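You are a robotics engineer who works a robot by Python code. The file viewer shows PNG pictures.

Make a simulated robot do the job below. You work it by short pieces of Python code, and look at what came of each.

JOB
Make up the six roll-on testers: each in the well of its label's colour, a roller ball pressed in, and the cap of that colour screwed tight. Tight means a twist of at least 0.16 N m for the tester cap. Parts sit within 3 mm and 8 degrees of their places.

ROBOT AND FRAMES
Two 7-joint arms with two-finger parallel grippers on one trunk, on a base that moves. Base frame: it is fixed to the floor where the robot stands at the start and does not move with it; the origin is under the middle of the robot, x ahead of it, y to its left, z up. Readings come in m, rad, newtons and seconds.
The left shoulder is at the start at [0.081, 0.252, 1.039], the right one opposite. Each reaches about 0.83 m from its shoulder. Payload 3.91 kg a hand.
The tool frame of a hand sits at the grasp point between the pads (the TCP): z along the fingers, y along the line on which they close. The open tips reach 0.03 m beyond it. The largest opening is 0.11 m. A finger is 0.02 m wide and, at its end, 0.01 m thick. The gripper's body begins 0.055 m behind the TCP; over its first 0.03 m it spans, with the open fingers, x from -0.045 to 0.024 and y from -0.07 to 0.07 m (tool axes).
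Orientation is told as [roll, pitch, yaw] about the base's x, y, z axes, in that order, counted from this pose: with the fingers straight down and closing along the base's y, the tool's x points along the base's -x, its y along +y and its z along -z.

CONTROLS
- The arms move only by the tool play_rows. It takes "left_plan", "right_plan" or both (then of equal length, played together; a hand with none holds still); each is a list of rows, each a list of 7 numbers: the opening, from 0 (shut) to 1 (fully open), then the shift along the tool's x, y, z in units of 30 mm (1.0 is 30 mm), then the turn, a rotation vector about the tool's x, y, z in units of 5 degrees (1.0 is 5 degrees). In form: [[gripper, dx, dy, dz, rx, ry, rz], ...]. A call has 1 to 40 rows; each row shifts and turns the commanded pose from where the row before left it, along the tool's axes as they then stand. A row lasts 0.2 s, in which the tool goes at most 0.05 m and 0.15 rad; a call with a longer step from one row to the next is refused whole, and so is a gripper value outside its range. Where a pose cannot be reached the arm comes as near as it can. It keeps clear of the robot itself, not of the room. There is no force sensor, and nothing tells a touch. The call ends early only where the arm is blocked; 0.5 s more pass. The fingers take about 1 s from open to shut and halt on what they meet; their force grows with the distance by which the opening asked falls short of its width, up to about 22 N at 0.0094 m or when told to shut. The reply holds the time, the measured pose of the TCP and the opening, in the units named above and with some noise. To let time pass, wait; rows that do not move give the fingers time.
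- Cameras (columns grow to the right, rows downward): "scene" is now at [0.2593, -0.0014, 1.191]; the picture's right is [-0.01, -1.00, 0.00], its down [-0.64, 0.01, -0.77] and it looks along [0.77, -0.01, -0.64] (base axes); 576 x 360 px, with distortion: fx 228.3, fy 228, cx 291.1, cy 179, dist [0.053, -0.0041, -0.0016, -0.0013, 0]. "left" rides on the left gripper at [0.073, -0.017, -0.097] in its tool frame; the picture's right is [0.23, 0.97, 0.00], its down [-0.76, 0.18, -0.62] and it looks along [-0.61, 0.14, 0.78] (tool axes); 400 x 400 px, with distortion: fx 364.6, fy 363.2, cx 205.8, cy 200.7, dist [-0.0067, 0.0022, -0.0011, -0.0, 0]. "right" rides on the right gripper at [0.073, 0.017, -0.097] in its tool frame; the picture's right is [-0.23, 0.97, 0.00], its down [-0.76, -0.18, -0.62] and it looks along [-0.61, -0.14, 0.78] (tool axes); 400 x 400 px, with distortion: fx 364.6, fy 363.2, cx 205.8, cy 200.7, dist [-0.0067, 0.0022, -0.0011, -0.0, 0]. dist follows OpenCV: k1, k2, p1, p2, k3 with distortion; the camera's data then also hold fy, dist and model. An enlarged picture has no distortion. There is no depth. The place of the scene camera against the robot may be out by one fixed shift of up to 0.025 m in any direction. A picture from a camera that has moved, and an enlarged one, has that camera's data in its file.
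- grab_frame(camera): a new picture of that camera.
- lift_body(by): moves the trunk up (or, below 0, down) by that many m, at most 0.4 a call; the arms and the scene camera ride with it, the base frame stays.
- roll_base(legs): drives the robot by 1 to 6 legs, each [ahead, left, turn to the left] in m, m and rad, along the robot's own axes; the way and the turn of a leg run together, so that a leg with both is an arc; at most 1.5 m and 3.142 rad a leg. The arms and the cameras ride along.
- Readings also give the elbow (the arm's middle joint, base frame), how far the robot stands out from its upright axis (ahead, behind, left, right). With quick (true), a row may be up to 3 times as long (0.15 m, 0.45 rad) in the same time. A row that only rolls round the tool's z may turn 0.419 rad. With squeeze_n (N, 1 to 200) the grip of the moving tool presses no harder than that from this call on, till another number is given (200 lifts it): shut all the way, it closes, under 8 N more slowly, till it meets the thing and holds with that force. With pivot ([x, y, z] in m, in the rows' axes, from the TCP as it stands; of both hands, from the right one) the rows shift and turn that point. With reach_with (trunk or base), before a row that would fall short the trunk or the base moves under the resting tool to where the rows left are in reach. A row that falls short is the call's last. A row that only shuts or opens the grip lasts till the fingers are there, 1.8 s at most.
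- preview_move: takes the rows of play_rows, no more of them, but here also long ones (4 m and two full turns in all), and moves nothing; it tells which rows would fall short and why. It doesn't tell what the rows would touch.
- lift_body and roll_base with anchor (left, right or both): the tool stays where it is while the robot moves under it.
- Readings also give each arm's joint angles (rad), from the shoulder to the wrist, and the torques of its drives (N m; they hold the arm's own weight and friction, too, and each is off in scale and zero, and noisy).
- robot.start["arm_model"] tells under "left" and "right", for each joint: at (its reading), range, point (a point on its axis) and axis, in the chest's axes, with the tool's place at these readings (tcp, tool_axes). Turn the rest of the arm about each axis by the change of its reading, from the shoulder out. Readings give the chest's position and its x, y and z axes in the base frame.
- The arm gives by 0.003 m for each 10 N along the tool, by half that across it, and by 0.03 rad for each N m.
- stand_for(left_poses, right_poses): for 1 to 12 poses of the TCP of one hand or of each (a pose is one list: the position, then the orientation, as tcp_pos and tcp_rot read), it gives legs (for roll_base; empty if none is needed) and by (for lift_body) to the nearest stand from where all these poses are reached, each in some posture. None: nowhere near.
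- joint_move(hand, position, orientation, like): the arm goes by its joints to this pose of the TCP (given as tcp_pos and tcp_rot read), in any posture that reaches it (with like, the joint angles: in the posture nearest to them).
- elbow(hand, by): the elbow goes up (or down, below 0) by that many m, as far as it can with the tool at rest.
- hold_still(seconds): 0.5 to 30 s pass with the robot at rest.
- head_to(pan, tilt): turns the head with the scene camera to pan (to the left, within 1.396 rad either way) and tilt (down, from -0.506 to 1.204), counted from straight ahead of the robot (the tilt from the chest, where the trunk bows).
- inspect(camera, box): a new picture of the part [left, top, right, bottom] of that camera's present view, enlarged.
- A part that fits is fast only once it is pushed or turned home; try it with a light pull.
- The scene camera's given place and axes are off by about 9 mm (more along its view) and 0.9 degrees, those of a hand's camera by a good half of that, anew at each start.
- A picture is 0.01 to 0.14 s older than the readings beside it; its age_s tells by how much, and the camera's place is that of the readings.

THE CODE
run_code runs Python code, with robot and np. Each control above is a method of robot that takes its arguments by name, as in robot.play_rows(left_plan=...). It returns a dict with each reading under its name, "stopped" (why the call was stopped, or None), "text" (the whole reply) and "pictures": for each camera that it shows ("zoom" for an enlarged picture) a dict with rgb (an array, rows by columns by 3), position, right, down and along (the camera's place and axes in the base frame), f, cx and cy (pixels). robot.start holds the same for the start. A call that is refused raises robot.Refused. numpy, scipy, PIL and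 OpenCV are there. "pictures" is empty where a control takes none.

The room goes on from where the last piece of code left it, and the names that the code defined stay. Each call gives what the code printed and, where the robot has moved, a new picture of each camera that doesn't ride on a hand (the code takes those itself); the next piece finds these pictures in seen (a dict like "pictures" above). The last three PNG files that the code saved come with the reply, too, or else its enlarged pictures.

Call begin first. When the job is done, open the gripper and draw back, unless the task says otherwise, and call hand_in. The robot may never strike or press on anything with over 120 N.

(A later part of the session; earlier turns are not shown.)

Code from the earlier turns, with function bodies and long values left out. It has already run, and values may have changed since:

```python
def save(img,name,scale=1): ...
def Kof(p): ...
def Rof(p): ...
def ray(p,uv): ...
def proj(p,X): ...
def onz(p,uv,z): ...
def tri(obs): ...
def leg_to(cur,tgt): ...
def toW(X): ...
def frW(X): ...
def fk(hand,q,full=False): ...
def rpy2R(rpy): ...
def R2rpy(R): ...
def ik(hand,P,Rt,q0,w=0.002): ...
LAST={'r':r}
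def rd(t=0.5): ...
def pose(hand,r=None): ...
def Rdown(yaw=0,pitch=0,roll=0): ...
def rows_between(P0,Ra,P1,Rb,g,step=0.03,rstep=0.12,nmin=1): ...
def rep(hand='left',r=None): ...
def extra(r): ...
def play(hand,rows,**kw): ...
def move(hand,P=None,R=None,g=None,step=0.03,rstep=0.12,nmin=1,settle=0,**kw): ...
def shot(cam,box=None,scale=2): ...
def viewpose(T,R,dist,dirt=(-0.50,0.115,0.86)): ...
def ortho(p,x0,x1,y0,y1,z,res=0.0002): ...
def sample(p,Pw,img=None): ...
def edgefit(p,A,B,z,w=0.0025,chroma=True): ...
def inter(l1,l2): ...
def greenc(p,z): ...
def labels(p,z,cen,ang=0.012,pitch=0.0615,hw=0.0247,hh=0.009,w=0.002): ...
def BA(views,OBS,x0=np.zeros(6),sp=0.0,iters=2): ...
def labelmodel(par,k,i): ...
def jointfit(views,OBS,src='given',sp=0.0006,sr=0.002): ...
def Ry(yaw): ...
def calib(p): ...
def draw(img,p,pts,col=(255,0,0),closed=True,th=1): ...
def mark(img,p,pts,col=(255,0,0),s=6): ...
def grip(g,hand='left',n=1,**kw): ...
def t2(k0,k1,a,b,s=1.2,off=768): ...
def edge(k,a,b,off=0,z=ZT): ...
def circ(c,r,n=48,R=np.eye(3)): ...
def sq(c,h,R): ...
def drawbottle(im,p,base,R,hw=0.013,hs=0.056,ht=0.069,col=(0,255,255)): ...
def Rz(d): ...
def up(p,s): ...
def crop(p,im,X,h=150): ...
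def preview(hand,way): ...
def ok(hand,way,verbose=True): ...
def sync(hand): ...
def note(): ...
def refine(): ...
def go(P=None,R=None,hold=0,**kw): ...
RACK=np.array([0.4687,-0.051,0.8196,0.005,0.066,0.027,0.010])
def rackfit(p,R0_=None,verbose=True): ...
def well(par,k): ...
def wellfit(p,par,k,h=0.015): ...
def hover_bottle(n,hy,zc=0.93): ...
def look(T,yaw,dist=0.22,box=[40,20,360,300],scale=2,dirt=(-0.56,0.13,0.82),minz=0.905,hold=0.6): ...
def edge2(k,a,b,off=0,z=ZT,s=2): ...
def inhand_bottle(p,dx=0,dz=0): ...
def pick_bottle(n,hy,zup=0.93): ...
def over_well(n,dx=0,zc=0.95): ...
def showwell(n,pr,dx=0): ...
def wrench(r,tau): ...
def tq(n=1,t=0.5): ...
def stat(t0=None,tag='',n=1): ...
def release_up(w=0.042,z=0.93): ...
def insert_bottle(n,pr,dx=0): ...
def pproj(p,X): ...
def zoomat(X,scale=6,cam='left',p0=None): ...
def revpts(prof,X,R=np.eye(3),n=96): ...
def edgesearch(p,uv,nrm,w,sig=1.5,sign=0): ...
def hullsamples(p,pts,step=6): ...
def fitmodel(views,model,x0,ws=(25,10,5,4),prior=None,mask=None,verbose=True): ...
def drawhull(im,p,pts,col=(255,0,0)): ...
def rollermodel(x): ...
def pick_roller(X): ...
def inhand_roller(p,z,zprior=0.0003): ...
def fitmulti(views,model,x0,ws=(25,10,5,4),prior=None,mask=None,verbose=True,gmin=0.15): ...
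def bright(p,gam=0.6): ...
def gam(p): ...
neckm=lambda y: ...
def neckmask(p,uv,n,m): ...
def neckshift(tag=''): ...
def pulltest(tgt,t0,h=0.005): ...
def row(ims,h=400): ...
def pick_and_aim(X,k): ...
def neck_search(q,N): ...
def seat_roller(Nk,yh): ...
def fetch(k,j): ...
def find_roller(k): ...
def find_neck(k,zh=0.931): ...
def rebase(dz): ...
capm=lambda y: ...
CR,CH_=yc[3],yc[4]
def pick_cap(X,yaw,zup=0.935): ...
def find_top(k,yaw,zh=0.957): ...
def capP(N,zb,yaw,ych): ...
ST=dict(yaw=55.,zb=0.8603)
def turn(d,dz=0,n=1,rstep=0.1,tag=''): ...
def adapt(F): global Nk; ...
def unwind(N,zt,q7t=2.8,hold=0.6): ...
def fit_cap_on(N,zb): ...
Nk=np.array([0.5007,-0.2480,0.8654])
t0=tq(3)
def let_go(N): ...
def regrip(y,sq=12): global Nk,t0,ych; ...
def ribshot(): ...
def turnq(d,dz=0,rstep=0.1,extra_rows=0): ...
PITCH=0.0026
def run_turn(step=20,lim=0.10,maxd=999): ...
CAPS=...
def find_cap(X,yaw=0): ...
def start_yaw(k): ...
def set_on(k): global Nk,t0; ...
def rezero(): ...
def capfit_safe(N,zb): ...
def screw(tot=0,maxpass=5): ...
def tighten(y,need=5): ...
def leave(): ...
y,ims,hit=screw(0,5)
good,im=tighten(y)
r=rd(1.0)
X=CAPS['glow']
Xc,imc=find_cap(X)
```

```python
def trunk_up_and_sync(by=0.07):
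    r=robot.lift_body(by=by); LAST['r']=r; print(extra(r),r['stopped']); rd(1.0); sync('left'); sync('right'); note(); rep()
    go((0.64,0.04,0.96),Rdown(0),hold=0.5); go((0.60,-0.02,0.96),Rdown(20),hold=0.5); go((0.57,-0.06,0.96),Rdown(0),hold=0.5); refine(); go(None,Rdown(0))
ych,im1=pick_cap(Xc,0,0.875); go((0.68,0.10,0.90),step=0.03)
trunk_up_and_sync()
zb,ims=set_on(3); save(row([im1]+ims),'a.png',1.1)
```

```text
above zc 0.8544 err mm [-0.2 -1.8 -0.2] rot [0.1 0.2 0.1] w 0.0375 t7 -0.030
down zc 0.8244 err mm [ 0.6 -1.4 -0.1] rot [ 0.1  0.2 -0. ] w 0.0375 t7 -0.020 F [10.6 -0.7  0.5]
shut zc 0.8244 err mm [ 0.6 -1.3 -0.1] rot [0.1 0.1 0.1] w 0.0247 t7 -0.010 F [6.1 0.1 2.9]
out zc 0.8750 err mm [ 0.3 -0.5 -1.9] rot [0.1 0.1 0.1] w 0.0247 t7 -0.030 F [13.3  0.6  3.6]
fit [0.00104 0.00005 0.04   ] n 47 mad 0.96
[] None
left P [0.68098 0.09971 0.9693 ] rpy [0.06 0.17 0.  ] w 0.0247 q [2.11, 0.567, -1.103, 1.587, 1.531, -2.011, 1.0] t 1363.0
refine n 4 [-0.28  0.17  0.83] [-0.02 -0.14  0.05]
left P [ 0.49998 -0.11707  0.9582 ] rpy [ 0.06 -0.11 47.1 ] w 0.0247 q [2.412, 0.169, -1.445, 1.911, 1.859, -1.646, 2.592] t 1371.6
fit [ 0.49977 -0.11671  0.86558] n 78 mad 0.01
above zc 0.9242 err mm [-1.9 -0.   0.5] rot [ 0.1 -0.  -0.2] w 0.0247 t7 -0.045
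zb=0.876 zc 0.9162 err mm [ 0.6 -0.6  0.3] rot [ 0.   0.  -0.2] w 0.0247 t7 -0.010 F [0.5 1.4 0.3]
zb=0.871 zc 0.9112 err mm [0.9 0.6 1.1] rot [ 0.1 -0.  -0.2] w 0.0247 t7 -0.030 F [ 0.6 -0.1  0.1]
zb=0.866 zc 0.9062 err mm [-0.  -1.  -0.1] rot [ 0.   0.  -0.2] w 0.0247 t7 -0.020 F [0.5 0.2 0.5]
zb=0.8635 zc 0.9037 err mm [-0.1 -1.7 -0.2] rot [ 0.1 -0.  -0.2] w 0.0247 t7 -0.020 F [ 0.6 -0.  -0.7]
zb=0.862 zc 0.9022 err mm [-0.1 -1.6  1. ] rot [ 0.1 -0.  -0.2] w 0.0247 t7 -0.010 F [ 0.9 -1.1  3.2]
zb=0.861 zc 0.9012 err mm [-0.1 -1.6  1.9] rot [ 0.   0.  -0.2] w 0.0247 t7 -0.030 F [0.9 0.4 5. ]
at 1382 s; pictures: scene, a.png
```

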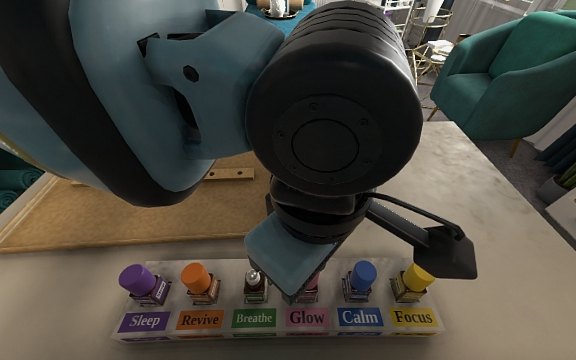

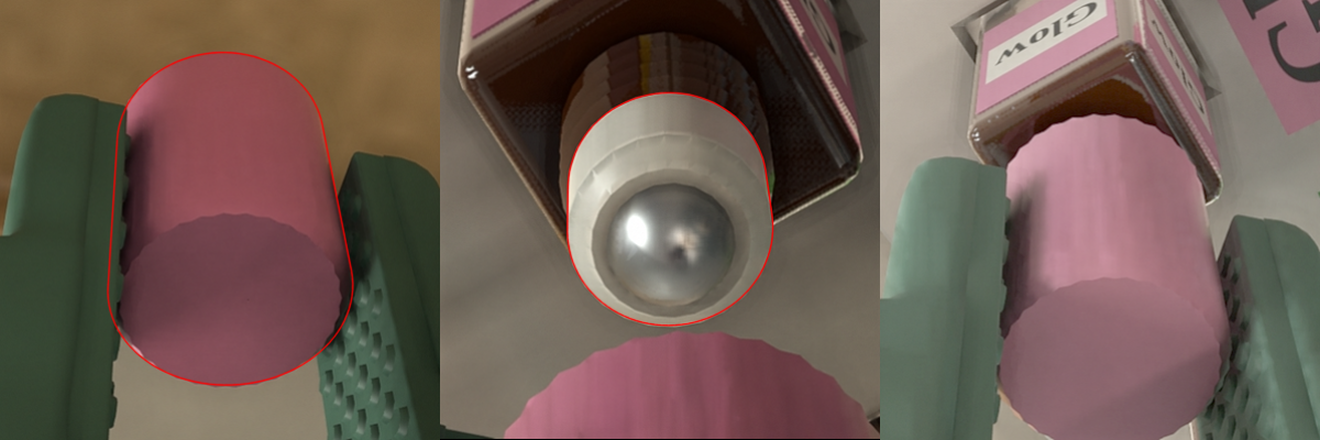

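```python
ST['zb']+=0.0004
y,ims,hit=screw(0,5); save(row(ims),'a.png',0.9); assert hit
good,im=tighten(y); print(good); save(row(ims+[im]),'a.png',0.8)
```

```text
17:-0.03/4N/861.6 -13:0.01/2N/861.4 -43:-0.01/3N/863.0 -73:-0.03/3N/861.5 -103:-0.04/3N/861.2 -133:0.00/3N/862.4 -163:-0.04/0N/862.2 -193:-0.03/0N/861.8 -223:0.00/-0N/861.6 -253:0.07/2N/861.7 -269:0.07/-0N/860.3
pass 0 total 316 hit False
true load before release [ 1.43  0.56 -0.34 -0.13 -0.03 -0.02]
rebased -0.0018
fit [ 0.5003  -0.11686  0.86122] n 107 mad 0.96
shut zc 0.9012 err mm [0.7 0.4 0.1] rot [ 0.  -0.2 -0.1] w 0.0249 t7 -0.010 F [ 0.4 -0.7 -0.1]
27:-0.03/3N/861.1 -3:-0.02/0N/860.8 -33:-0.01/-0N/860.4 -63:0.04/0N/860.2 -93:-0.03/-1N/860.0 -123:-0.06/-1N/860.1 -153:-0.02/-1N/859.7 -183:-0.01/-1N/859.6 -213:-0.02/-0N/859.9 -243:-0.04/-1N/861.0 -269:-0.01/-1N/860.5
pass 1 total 641 hit False
true load before release [ 0.61 -0.49 -1.08  0.09  0.13 -0.02]
rebased -0.0029
fit [ 0.50061 -0.11703  0.85915] n 105 mad 0.81
shut zc 0.8992 err mm [-0.7  0.3 -1.5] rot [ 0.1 -0.3 -0. ] w 0.0247 t7 -0.040 F [-0.1 -1.2  0. ]
27:-0.11/-0N/857.6
pass 2 total 671 hit True
true load before release [-2.27 -1.38 -0.26  0.27  0.1   0.05]
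fit [ 0.50026 -0.11675  0.85792] n 108 mad 0.54
shut zc 0.8979 err mm [-0.8 -0.   0.7] rot [-0.   0.3  0. ] w 0.0245 t7 0.000 F [-0.4  1.1  0.3]
yaw 23.7 t7 at end -0.057 later -0.007 q7 2.194 2.194 t 1457.9 w 0.0245
yaw 20.7 t7 at end -0.067 later -0.037 q7 2.143 2.143 t 1458.9 w 0.0245
yaw 17.7 t7 at end -0.067 later -0.037 q7 2.091 2.091 t 1459.9 w 0.0245
yaw 14.7 t7 at end -0.057 later -0.027 q7 2.04 2.04 t 1460.9 w 0.0245
yaw 11.7 t7 at end -0.067 later -0.027 q7 1.99 1.988 t 1461.9 w 0.0245
yaw 8.7 t7 at end -0.077 later -0.017 q7 1.936 1.936 t 1462.9 w 0.0245
yaw 5.7 t7 at end -0.057 later -0.007 q7 1.885 1.885 t 1463.9 w 0.0245
yaw 2.7 t7 at end -0.057 later -0.027 q7 1.833 1.833 t 1464.9 w 0.0245
yaw -0.3 t7 at end -0.057 later -0.017 q7 1.78 1.78 t 1465.9 w 0.0245
yaw -3.3 t7 at end -0.067 later -0.017 q7 1.728 1.728 t 1466.9 w 0.0245
yaw -6.3 t7 at end -0.047 later -0.007 q7 1.676 1.676 t 1467.9 w 0.0245
yaw -9.3 t7 at end -0.017 later 0.023 q7 1.618 1.618 t 1469.2 w 0.0245
yaw -12.3 t7 at end -0.077 later -0.047 q7 1.567 1.567 t 1470.3 w 0.0245
yaw -15.3 t7 at end -0.057 later -0.047 q7 1.517 1.517 t 1471.3 w 0.0245
yaw -18.3 t7 at end -0.057 later -0.037 q7 1.464 1.464 t 1472.3 w 0.0245
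yaw -21.3 t7 at end -0.077 later -0.027 q7 1.412 1.412 t 1473.3 w 0.0245
yaw -24.3 t7 at end -0.047 later -0.027 q7 1.361 1.361 t 1474.3 w 0.0245
yaw -27.3 t7 at end -0.077 later -0.037 q7 1.309 1.309 t 1475.3 w 0.0245
twist held -0.04
true load before release [ 0.29  0.77  3.62 -0.07  0.04 -0.02]
fit [ 0.50015 -0.11677  0.85779] n 108 mad 1.0
False
at 1480 s; pictures: scene, a.png
```

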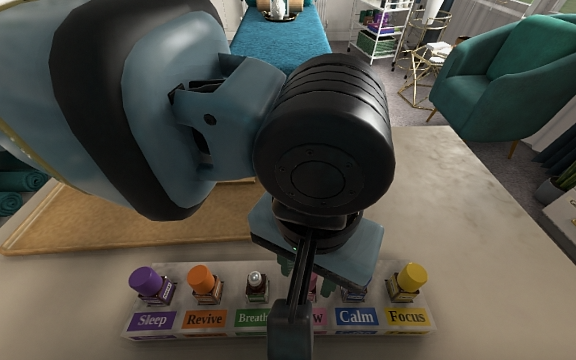

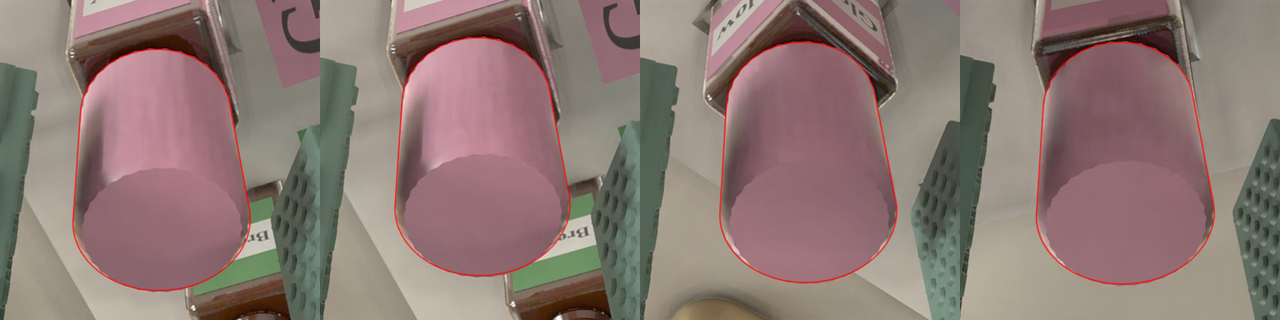

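```python
def run_turn(step=20,lim=0.10,maxd=999):
    tot=0; log=[]
    while tot<maxd:
        q7=LAST['r']['left_joint angles'][6]; d=min(step,np.degrees(q7+2.88))
        if d<4: break
        ST['yaw']-=d; ST['zb']-=PITCH*d/360; tot+=d
        r=go(capP(Nk,ST['zb'],ST['yaw'],ych),Rdown(ST['yaw']),rstep=0.1,step=0.002)
        a=r['left_joint torques'][6]-t0[6]; F=wrench(r,np.array(r['left_joint torques'])-t0)
        log.append(f"{ST['yaw']:.0f}:{a:.2f}/{F[2]:.0f}N")
        if a<-lim and tq(2)[6]-t0[6]<-0.075: print(' '.join(log)); return True
        assert F[2]<16,log
    print(' '.join(log)); return False
rezero(); y,im=capfit_safe(Nk,0.8575); regrip(y,sq=14)
y,ims,hit=screw(725,3); save(row(ims),'a.png',0.9); assert hit
good,im=tighten(y); print(good); save(row(ims+[im]),'a.png',0.8)
```

```text
fit [ 0.50005 -0.1168   0.85798] n 106 mad 1.01
shut zc 0.8980 err mm [ 0.1 -0.1 -0.1] rot [-0.2  0.1 -0.1] w 0.0247 t7 -0.010 F [ 0.2 -0.9 -0.2]
-57:-0.02/-1N -87:-0.04/0N -117:-0.06/0N -147:-0.01/0N -177:-0.05/0N -207:-0.01/-0N -237:-0.05/0N -267:-0.03/0N
pass 0 total 965 hit False
true load before release [ 2.29  1.49  0.03 -0.24 -0.14  0.01]
fit [ 0.50056 -0.11689  0.85396] n 105 mad 0.58
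shut zc 0.8940 err mm [-1.2 -0.8 -0.4] rot [ 0.1  0.2 -0.4] w 0.0247 t7 -0.020 F [ 0.1  0.3 -0.3]
42:-0.01/3N 27:-0.05/0N 12:-0.03/0N -3:-0.03/-0N -18:-0.04/-1N -33:-0.04/-0N -48:-0.13/-0N
pass 1 total 1070 hit True
true load before release [ 0.21 -1.37  0.03  0.32  0.1   0.08]
rebased -0.0023
fit [ 0.50025 -0.11659  0.85498] n 106 mad 0.88
shut zc 0.8950 err mm [-1.1 -1.  -0.2] rot [-0.1  0.  -0.1] w 0.0244 t7 -0.020 F [ 0.4 -0.1 -0.5]
yaw -50.8 t7 at end -0.130 later -0.090 q7 0.901 0.901 t 1528.4 w 0.0244
yaw -53.8 t7 at end -0.190 later -0.190 q7 0.855 0.855 t 1529.3 w 0.0244
yaw -56.8 t7 at end -0.260 later -0.230 q7 0.803 0.803 t 1530.3 w 0.0244
yaw -59.8 t7 at end -0.240 later -0.250 q7 0.749 0.75 t 1531.5 w 0.0244
yaw -62.8 t7 at end -0.320 later -0.300 q7 0.707 0.705 t 1532.5 w 0.0244
yaw -65.8 t7 at end -0.290 later -0.280 q7 0.653 0.653 t 1533.4 w 0.0244
yaw -68.8 t7 at end -0.300 later -0.310 q7 0.6 0.599 t 1534.3 w 0.0244
twist held -0.283
true load before release [ 0.1   0.27 -0.17 -0.05  0.02  0.24]
fit [ 0.50009 -0.11636  0.85434] n 107 mad 0.71
True
at 1539 s; pictures: scene, a.png
```

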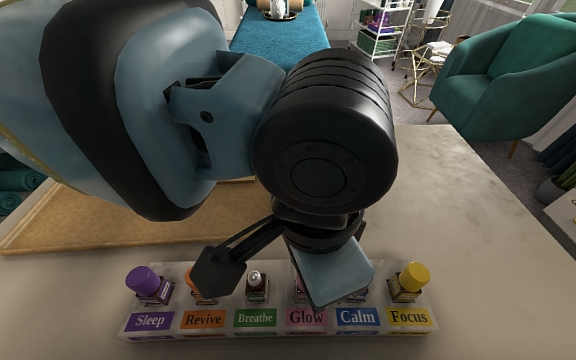

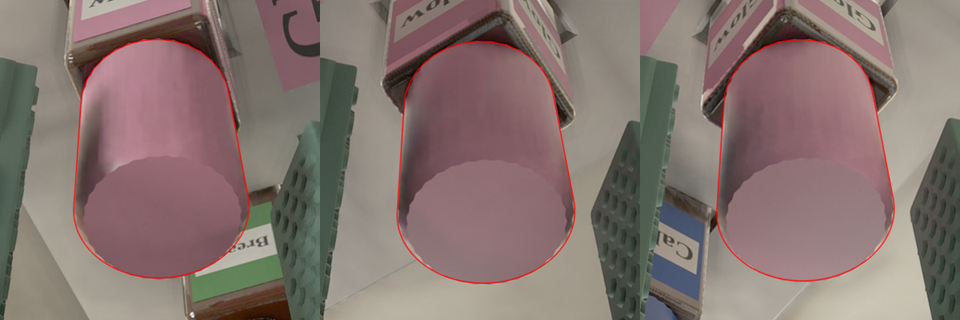

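```python
leave()
go((0.62,0.10,0.95),Rdown(0),step=0.035,hold=0.5)
go((0.70,0.30,0.93),Rdown(0),step=0.035,hold=0.5); go((0.75,0.35,0.90),Rdown(0),g=0.06/0.11,hold=0.6); refine(); rep()
p=shot('left',box=[106,40,306,240],scale=2); save(p['rgb'],'a.png',1.5)
```

```text
refine n 4 [ 0.47  0.27 -1.2 ] [-0.03 -0.04 -0.01]
left P [0.75073 0.35048 0.8973 ] rpy [-0.06 -0.06 -0.06] w 0.0597 q [2.3, 0.867, -1.621, 1.114, 1.627, -1.655, 0.244] t 1549.7
at 1550 s; pictures: scene, a.png
```

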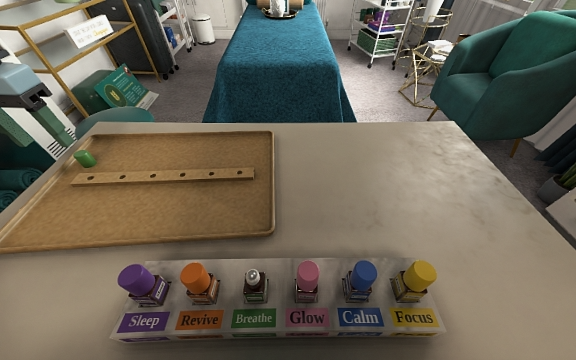

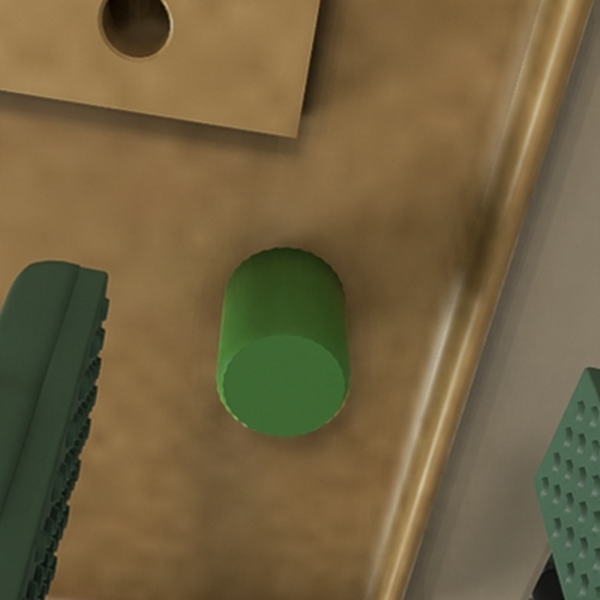

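```python
X=onz(p,(284/1.5,385/1.5),0.8155); X[2]=0.7845; print(X,onz(p,(460/1.5,300/1.5),0.797))
go((X[0],X[1],0.89),Rdown(-90))
Xc,imc=find_cap(X,-90); assert np.linalg.norm(Xc-X)<0.004
ych,im1=pick_cap(Xc,-90,0.91); go((0.66,0.15,0.957),Rdown(0),step=0.03); rezero()
zb,ims=set_on(2); save(row([imc,im1]+ims),'a.png',1.0)
```

```text
[0.78672 0.35127 0.7845 ] [0.77173 0.3834  0.797  ]
fit [0.7862  0.35205 0.78238] n 107 mad 0.47
above zc 0.8524 err mm [-0.9 -0.3 -0.1] rot [-0.2 -0.2 -0.1] w 0.0376 t7 -0.020
down zc 0.8224 err mm [ 1.  -1.6  1.6] rot [-0.2 -0.2 -0.1] w 0.0376 t7 -0.020 F [3.2 0.6 0.3]
shut zc 0.8224 err mm [ 1.  -1.6  1.6] rot [-0.2 -0.2 -0.1] w 0.0247 t7 -0.040 F [-0.3 -0.4  0.5]
out zc 0.9100 err mm [ 0.2 -0.6  1. ] rot [-0.2  0.  -0.2] w 0.0247 t7 -0.020 F [-8.6 -0.9  0.1]
fit [ 0.0003  -0.00016  0.03763] n 47 mad 0.5
left P [ 0.4997  -0.05074  0.9592 ] rpy [ 0.11  0.   52.54] w 0.0246 q [2.618, 0.379, -1.637, 2.073, 1.993, -1.466, 2.573] t 1570.5
fit [ 0.49917 -0.05202  0.86424] n 79 mad 0.03
above zc 0.9205 err mm [-0.5  1.1  0.5] rot [ 0.2  0.  -0.2] w 0.0246 t7 -0.020
zb=0.876 zc 0.9125 err mm [-1.3  0.7  0.2] rot [ 0.1  0.1 -0.2] w 0.0246 t7 -0.020 F [ 0.2  0.3 -0. ]
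zb=0.871 zc 0.9075 err mm [-0.7  0.6 -0.2] rot [ 0.1  0.1 -0.2] w 0.0246 t7 0.000 F [ 0.6  0.8 -0.5]
zb=0.866 zc 0.9025 err mm [-1.3 -0.1  2.5] rot [ 0.2  0.  -0.2] w 0.0246 t7 -0.050 F [0.5 0.6 0.7]
zb=0.8635 zc 0.9000 err mm [-0.8  0.5  2.1] rot [ 0.2  0.  -0.2] w 0.0246 t7 0.000 F [1.2 0.9 0.4]
zb=0.862 zc 0.8985 err mm [-0.7  0.4  3.5] rot [ 0.2  0.  -0.2] w 0.0246 t7 -0.030 F [1.7 1.3 4.8]
at 1580 s; pictures: scene, a.png
```

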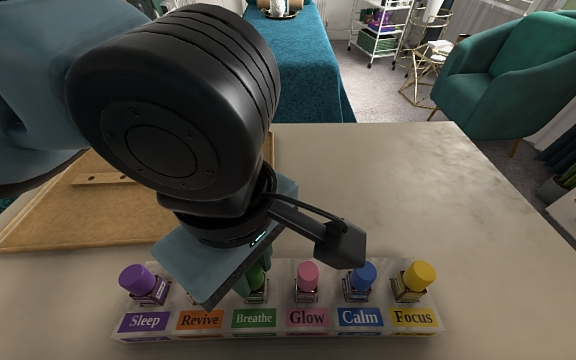

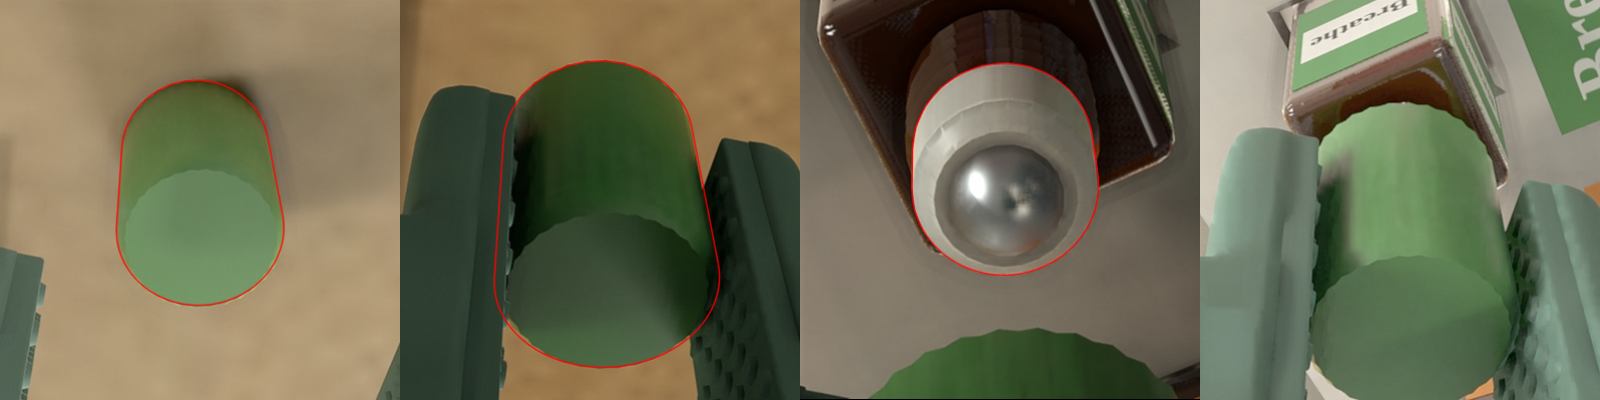

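```python
ST['zb']+=0.0003
y,ims,hit=screw(0,5); save(row(ims),'a.png',0.9); assert hit
good,im=tighten(y); print(good); save(row(ims+[im]),'a.png',0.8)
```

```text
23:-0.01/5N -7:-0.03/3N -37:-0.06/2N -67:-0.05/2N -97:-0.02/2N -127:-0.08/2N -157:-0.03/-1N -187:-0.04/-0N -217:-0.06/-2N -247:0.00/-0N -267:0.01/-1N
pass 0 total 320 hit False
true load before release [ 2.61  0.09 -1.85  0.03 -0.11  0.02]
rebased -0.0021
fit [ 0.49998 -0.05245  0.85982] n 108 mad 0.96
shut zc 0.8998 err mm [-0.1  2.9  0.4] rot [-0.2 -0.1 -0.1] w 0.0251 t7 -0.030 F [-0.3 -0.3  0.3]
29:-0.05/-0N -1:-0.04/-1N -31:0.03/-1N -61:0.00/-1N -91:-0.01/-0N -121:-0.01/-1N -151:0.00/-1N -181:0.02/-2N -211:-0.03/-2N -241:0.05/-2N -266:0.00/-1N
pass 1 total 645 hit False
true load before release [-0.17 -0.38 -0.02  0.09 -0.01  0.  ]
rebased -0.0033
fit [ 0.50042 -0.05166  0.85829] n 102 mad 0.53
shut zc 0.8983 err mm [0.8 0.5 0. ] rot [ 0.2  0.2 -0.1] w 0.0251 t7 -0.040 F [-0.2  0.6 -0.3]
30:-0.03/-1N -0:-0.07/-1N -30:-0.04/-0N -60:-0.07/-0N -90:-0.06/-1N -120:-0.02/-2N -150:-0.08/-1N -180:-0.08/0N -210:-0.05/-1N -240:-0.06/-1N -266:-0.01/-0N
pass 2 total 970 hit False
true load before release [-0.   -1.29 -0.25  0.29 -0.02 -0.02]
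rebased -0.0022
fit [ 0.50001 -0.05165  0.85544] n 104 mad 0.94
shut zc 0.8954 err mm [-0.4  0.4 -0.3] rot [-0.1  0.1  0.3] w 0.0248 t7 0.000 F [0.7 1.4 0.8]
45:-0.02/2N 30:-0.03/-1N 15:0.07/-0N -0:-0.03/0N -15:-0.02/-0N -30:-0.06/-1N -45:-0.15/-1N
pass 3 total 1075 hit True
true load before release [-0.06 -0.66  0.15  0.07 -0.09  0.13]
fit [ 0.49946 -0.05132  0.85422] n 105 mad 0.92
shut zc 0.8942 err mm [-0.3  1.5 -0.4] rot [-0.  -0.2  0.3] w 0.0246 t7 -0.030 F [0.8 0.5 0.6]
yaw -48.5 t7 at end -0.203 later -0.243 q7 0.922 0.918 t 1697.3 w 0.0246
yaw -51.5 t7 at end -0.293 later -0.253 q7 0.866 0.867 t 1698.4 w 0.0246
yaw -54.5 t7 at end -0.313 later -0.253 q7 0.812 0.812 t 1699.5 w 0.0246
yaw -57.5 t7 at end -0.333 later -0.303 q7 0.759 0.759 t 1700.5 w 0.0246
yaw -60.5 t7 at end -0.323 later -0.293 q7 0.707 0.707 t 1701.5 w 0.0246
twist held -0.297
true load before release [-0.17  3.92 -0.09 -0.24  0.06  0.28]
fit [ 0.4996  -0.0503   0.85345] n 105 mad 0.86
True
at 1706 s; pictures: scene, a.png
```

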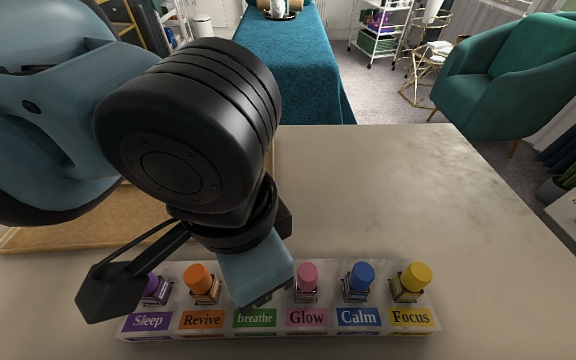

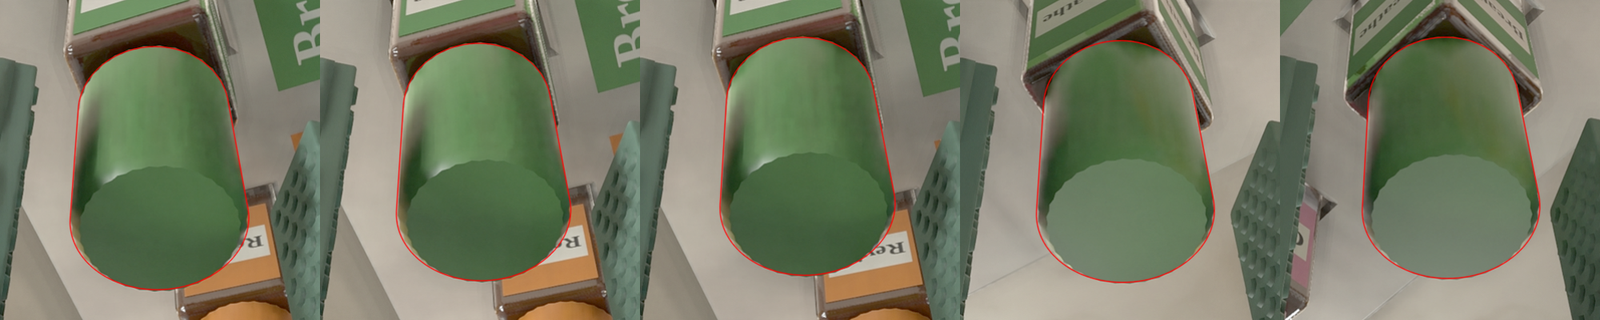

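```python
leave(); grip(0.08/0.11); ims=[]
for k in range(6):
    w=well(RACK,k); go((w[0]-0.012,w[1],0.945),Rdown(0),hold=0.6); rezero()
    pl=shot('left',box=[10,0,398,200],scale=2); pr=rackfit(pl,verbose=False)
    y,im=fit_cap_on(w,0.854)
    if pr is not None: print(k,'cap underside from the well mouth centre, mm',((y-well(pr,k))*1000).round(1),'rack',pr[:4].round(4))
    ims.append(im)
save(np.vstack([row(ims[:3],330),row(ims[3:],330)]),'a.png')
```

```text
fit [0.5012  0.08044 0.8538 ] n 77 mad 0.41
0 cap underside from the well mouth centre, mm [-0.3 -0.2 35.2] rack [ 0.4708 -0.0514  0.8186  0.0024]
rebased -0.0015
fit [0.50101 0.01496 0.85454] n 79 mad 0.43
1 cap underside from the well mouth centre, mm [-0.2 -0.1 35. ] rack [ 0.4704 -0.051   0.8195  0.0024]
fit [ 0.50097 -0.05104  0.85328] n 79 mad 0.43
2 cap underside from the well mouth centre, mm [-0.  -0.  34.4] rack [ 0.47   -0.0511  0.8189  0.0025]
fit [ 0.50144 -0.11655  0.85459] n 78 mad 0.48
3 cap underside from the well mouth centre, mm [-0.2 -0.1 34.9] rack [ 0.4705 -0.0505  0.8197  0.0022]
fit [ 0.4981  -0.1847   0.85849] n 81 mad 0.98
4 cap underside from the well mouth centre, mm [-3.1 -1.4 39.1] rack [ 0.4699 -0.0514  0.8194  0.0022]
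PREVIEW left hand would fall short: row 1 (row 1: the arm would meet the robot's body; short by 0.019 m and 0.0 rad; the last pose is in reach with the trunk moved by 0.05 m; with reach_with the robot looks for a place from which the rows are in reach)
Traceback (most recent call last):
  File "code108", line 4, in <module>
    w=well(RACK,k); go((w[0]-0.012,w[1],0.945),Rdown(0),hold=0.6); rezero()
                    ~~^^^^^^^^^^^^^^^^^^^^^^^^^^^^^^^^^^^^^^^^^^^
  File "code31", line 19, in go
    assert ok('left',[(P,R)]),'out of reach'
           ~~^^^^^^^^^^^^^^^^
AssertionError: out of reach
at 1722 s; pictures: scene, 3142_zoom.png, 3143_zoom.png, 3144_zoom.png
```

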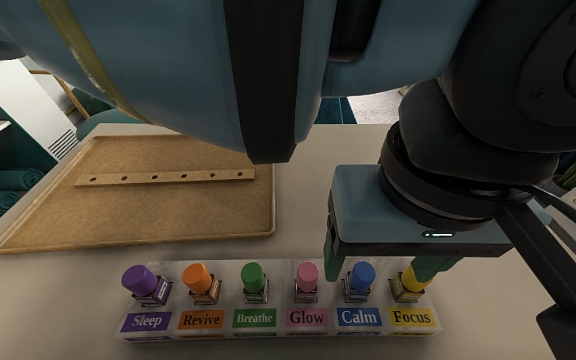

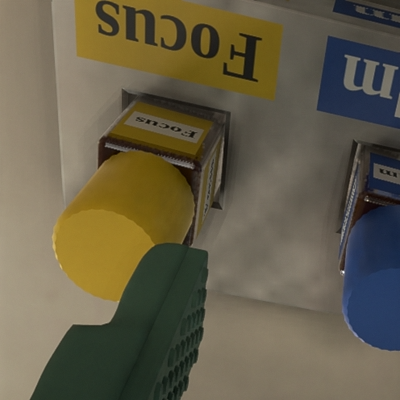

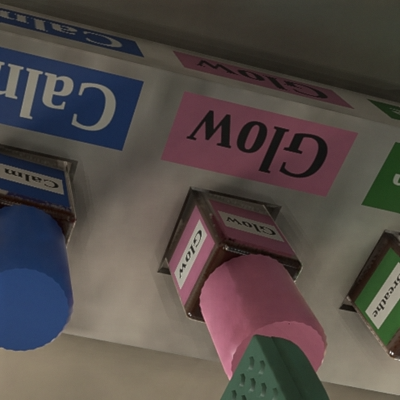

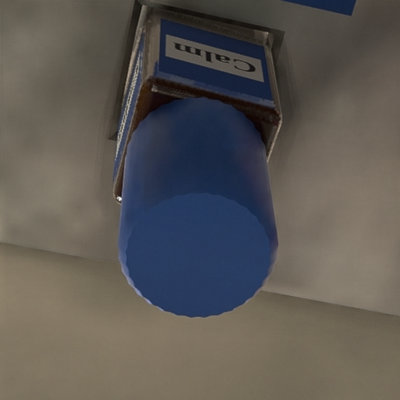

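```python
VV={4:[],5:[]}; prs=[]
for P,yaw in [((0.53,-0.20,0.945),-180),((0.50,-0.185,0.945),-90)]:
    go((0.53,-0.18,0.945),Rdown(-90)); go(P,Rdown(yaw),hold=0.6); rezero()
    pl=shot('left',box=[10,0,398,260],scale=2); pr=rackfit(pl); prs.append(pr)
    for k in (4,5): VV[k].append(gam(zoomat(well(RACK,k)+[0,0,0.05],3)))
ims=[]
for k in (4,5):
    y=fitmodel(VV[k],lambda y:capm(np.r_[y,CR,CH_]),well(RACK,k)+[0.001,0,0.035],ws=(10,6,4,3))
    for pr in prs:
        if pr is not None: print(k,((y-well(pr,k))*1000).round(1))
    for q in VV[k]:
        im=q['rgb'].copy(); drawhull(im,q,capm(np.r_[y,CR,CH_])); ims.append(im)
save(row(ims),'a.png')
```

```text
rackfit: too few 0
rack 8 [ 0.46943 -0.05204  0.81836  0.00302] rms 0.15
fit [ 0.50082 -0.18369  0.85359] n 208 mad 0.63
4 [-0.   0.3 35.2]
fit [ 0.50112 -0.24964  0.85382] n 189 mad 0.67
5 [ 0.1  0.3 35.5]
at 1734 s; pictures: scene, a.png
```

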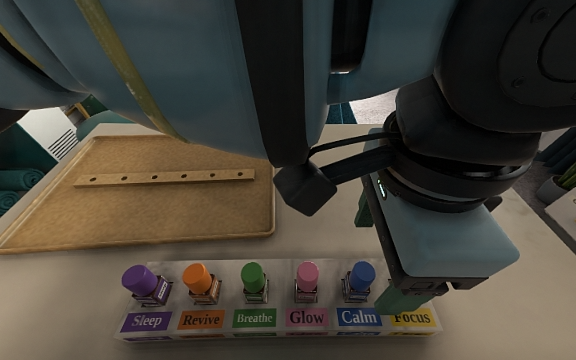

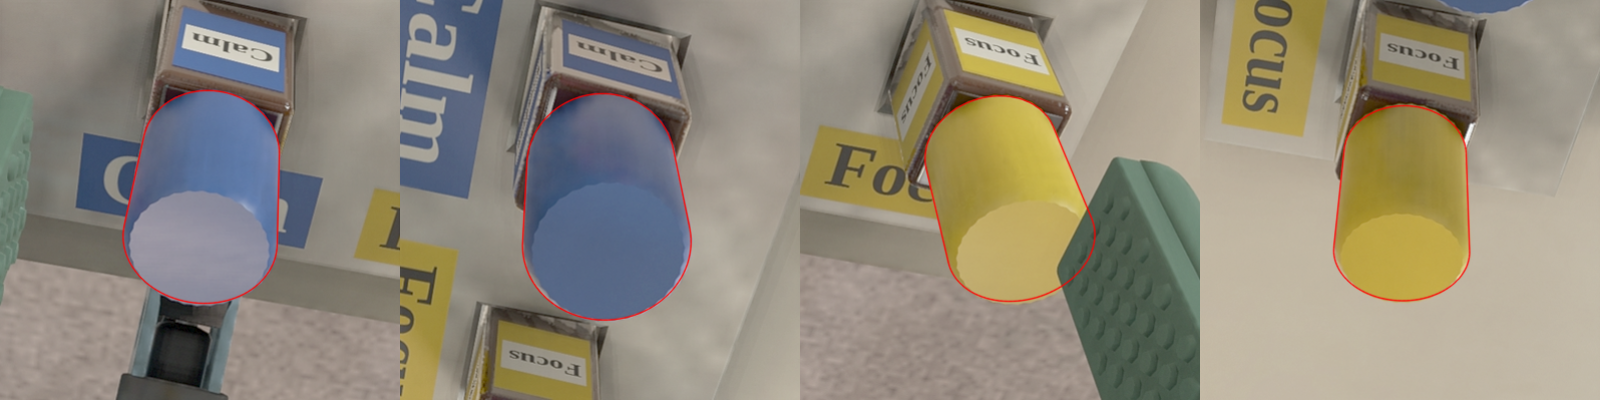

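```python
go((0.56,-0.08,0.97),Rdown(-45),g=1.0); go((0.56,0.30,1.02),Rdown(0),step=0.035); rd(2.0); rep(); rep('right')
z=robot.inspect(camera='scene',box=[100,235,455,350])['pictures']['zoom']; save(z['rgb'],'a.png',2.2)
```

```text
left P [0.5581  0.30074 1.0196 ] rpy [ 0.17 -0.06  0.34] w 0.1094 q [2.517, 1.258, -1.445, 1.934, 1.852, -1.96, 0.744] t 1740.8
right P [ 0.47902 -0.47303  1.0197 ] rpy [-0.11  2.69 -0.11] w 0.1099 q [2.574, 1.396, -1.414, 2.171, -1.127, 2.016, -2.258] t 1740.8
at 1741 s; pictures: scene, a.png
```

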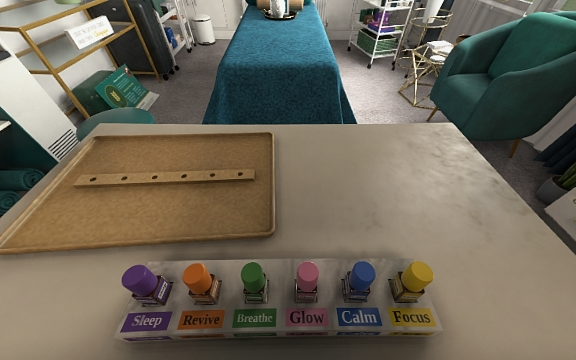

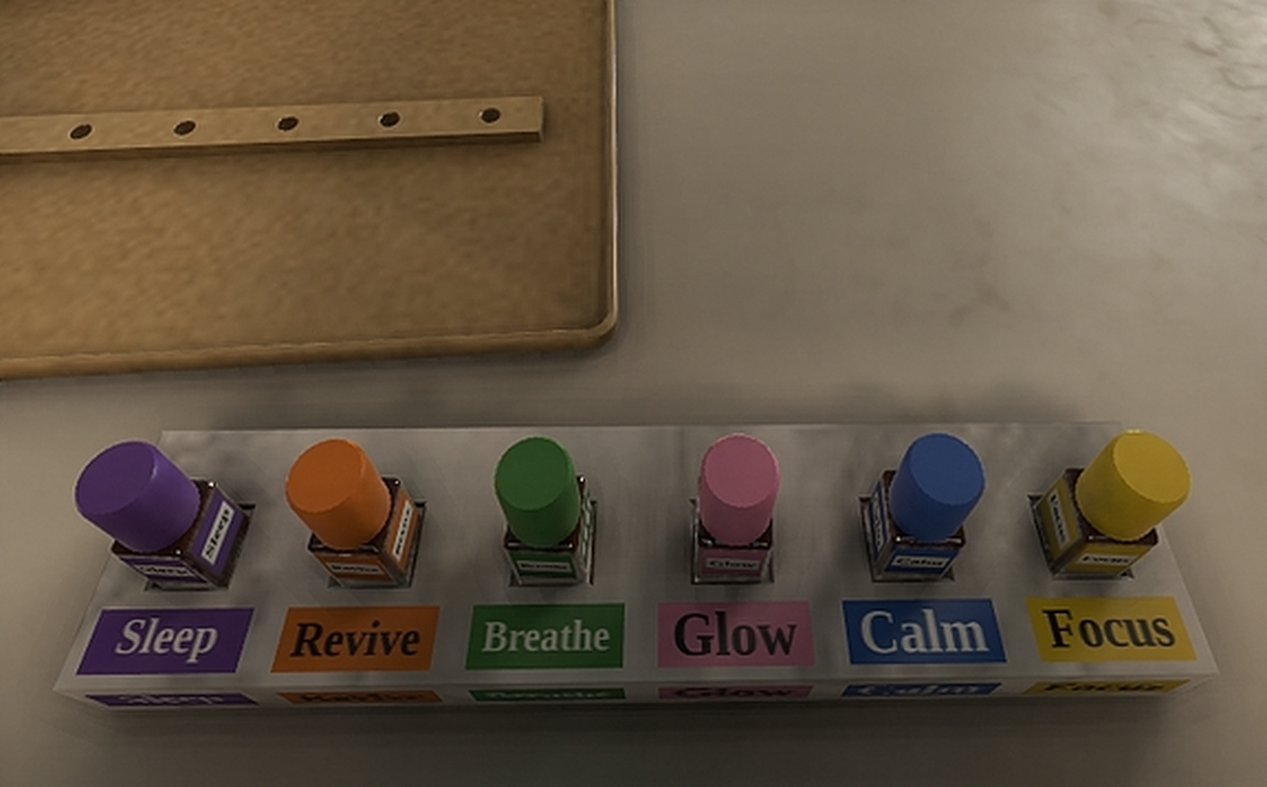

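Request:
hand_in()

```text
Handed in.
```

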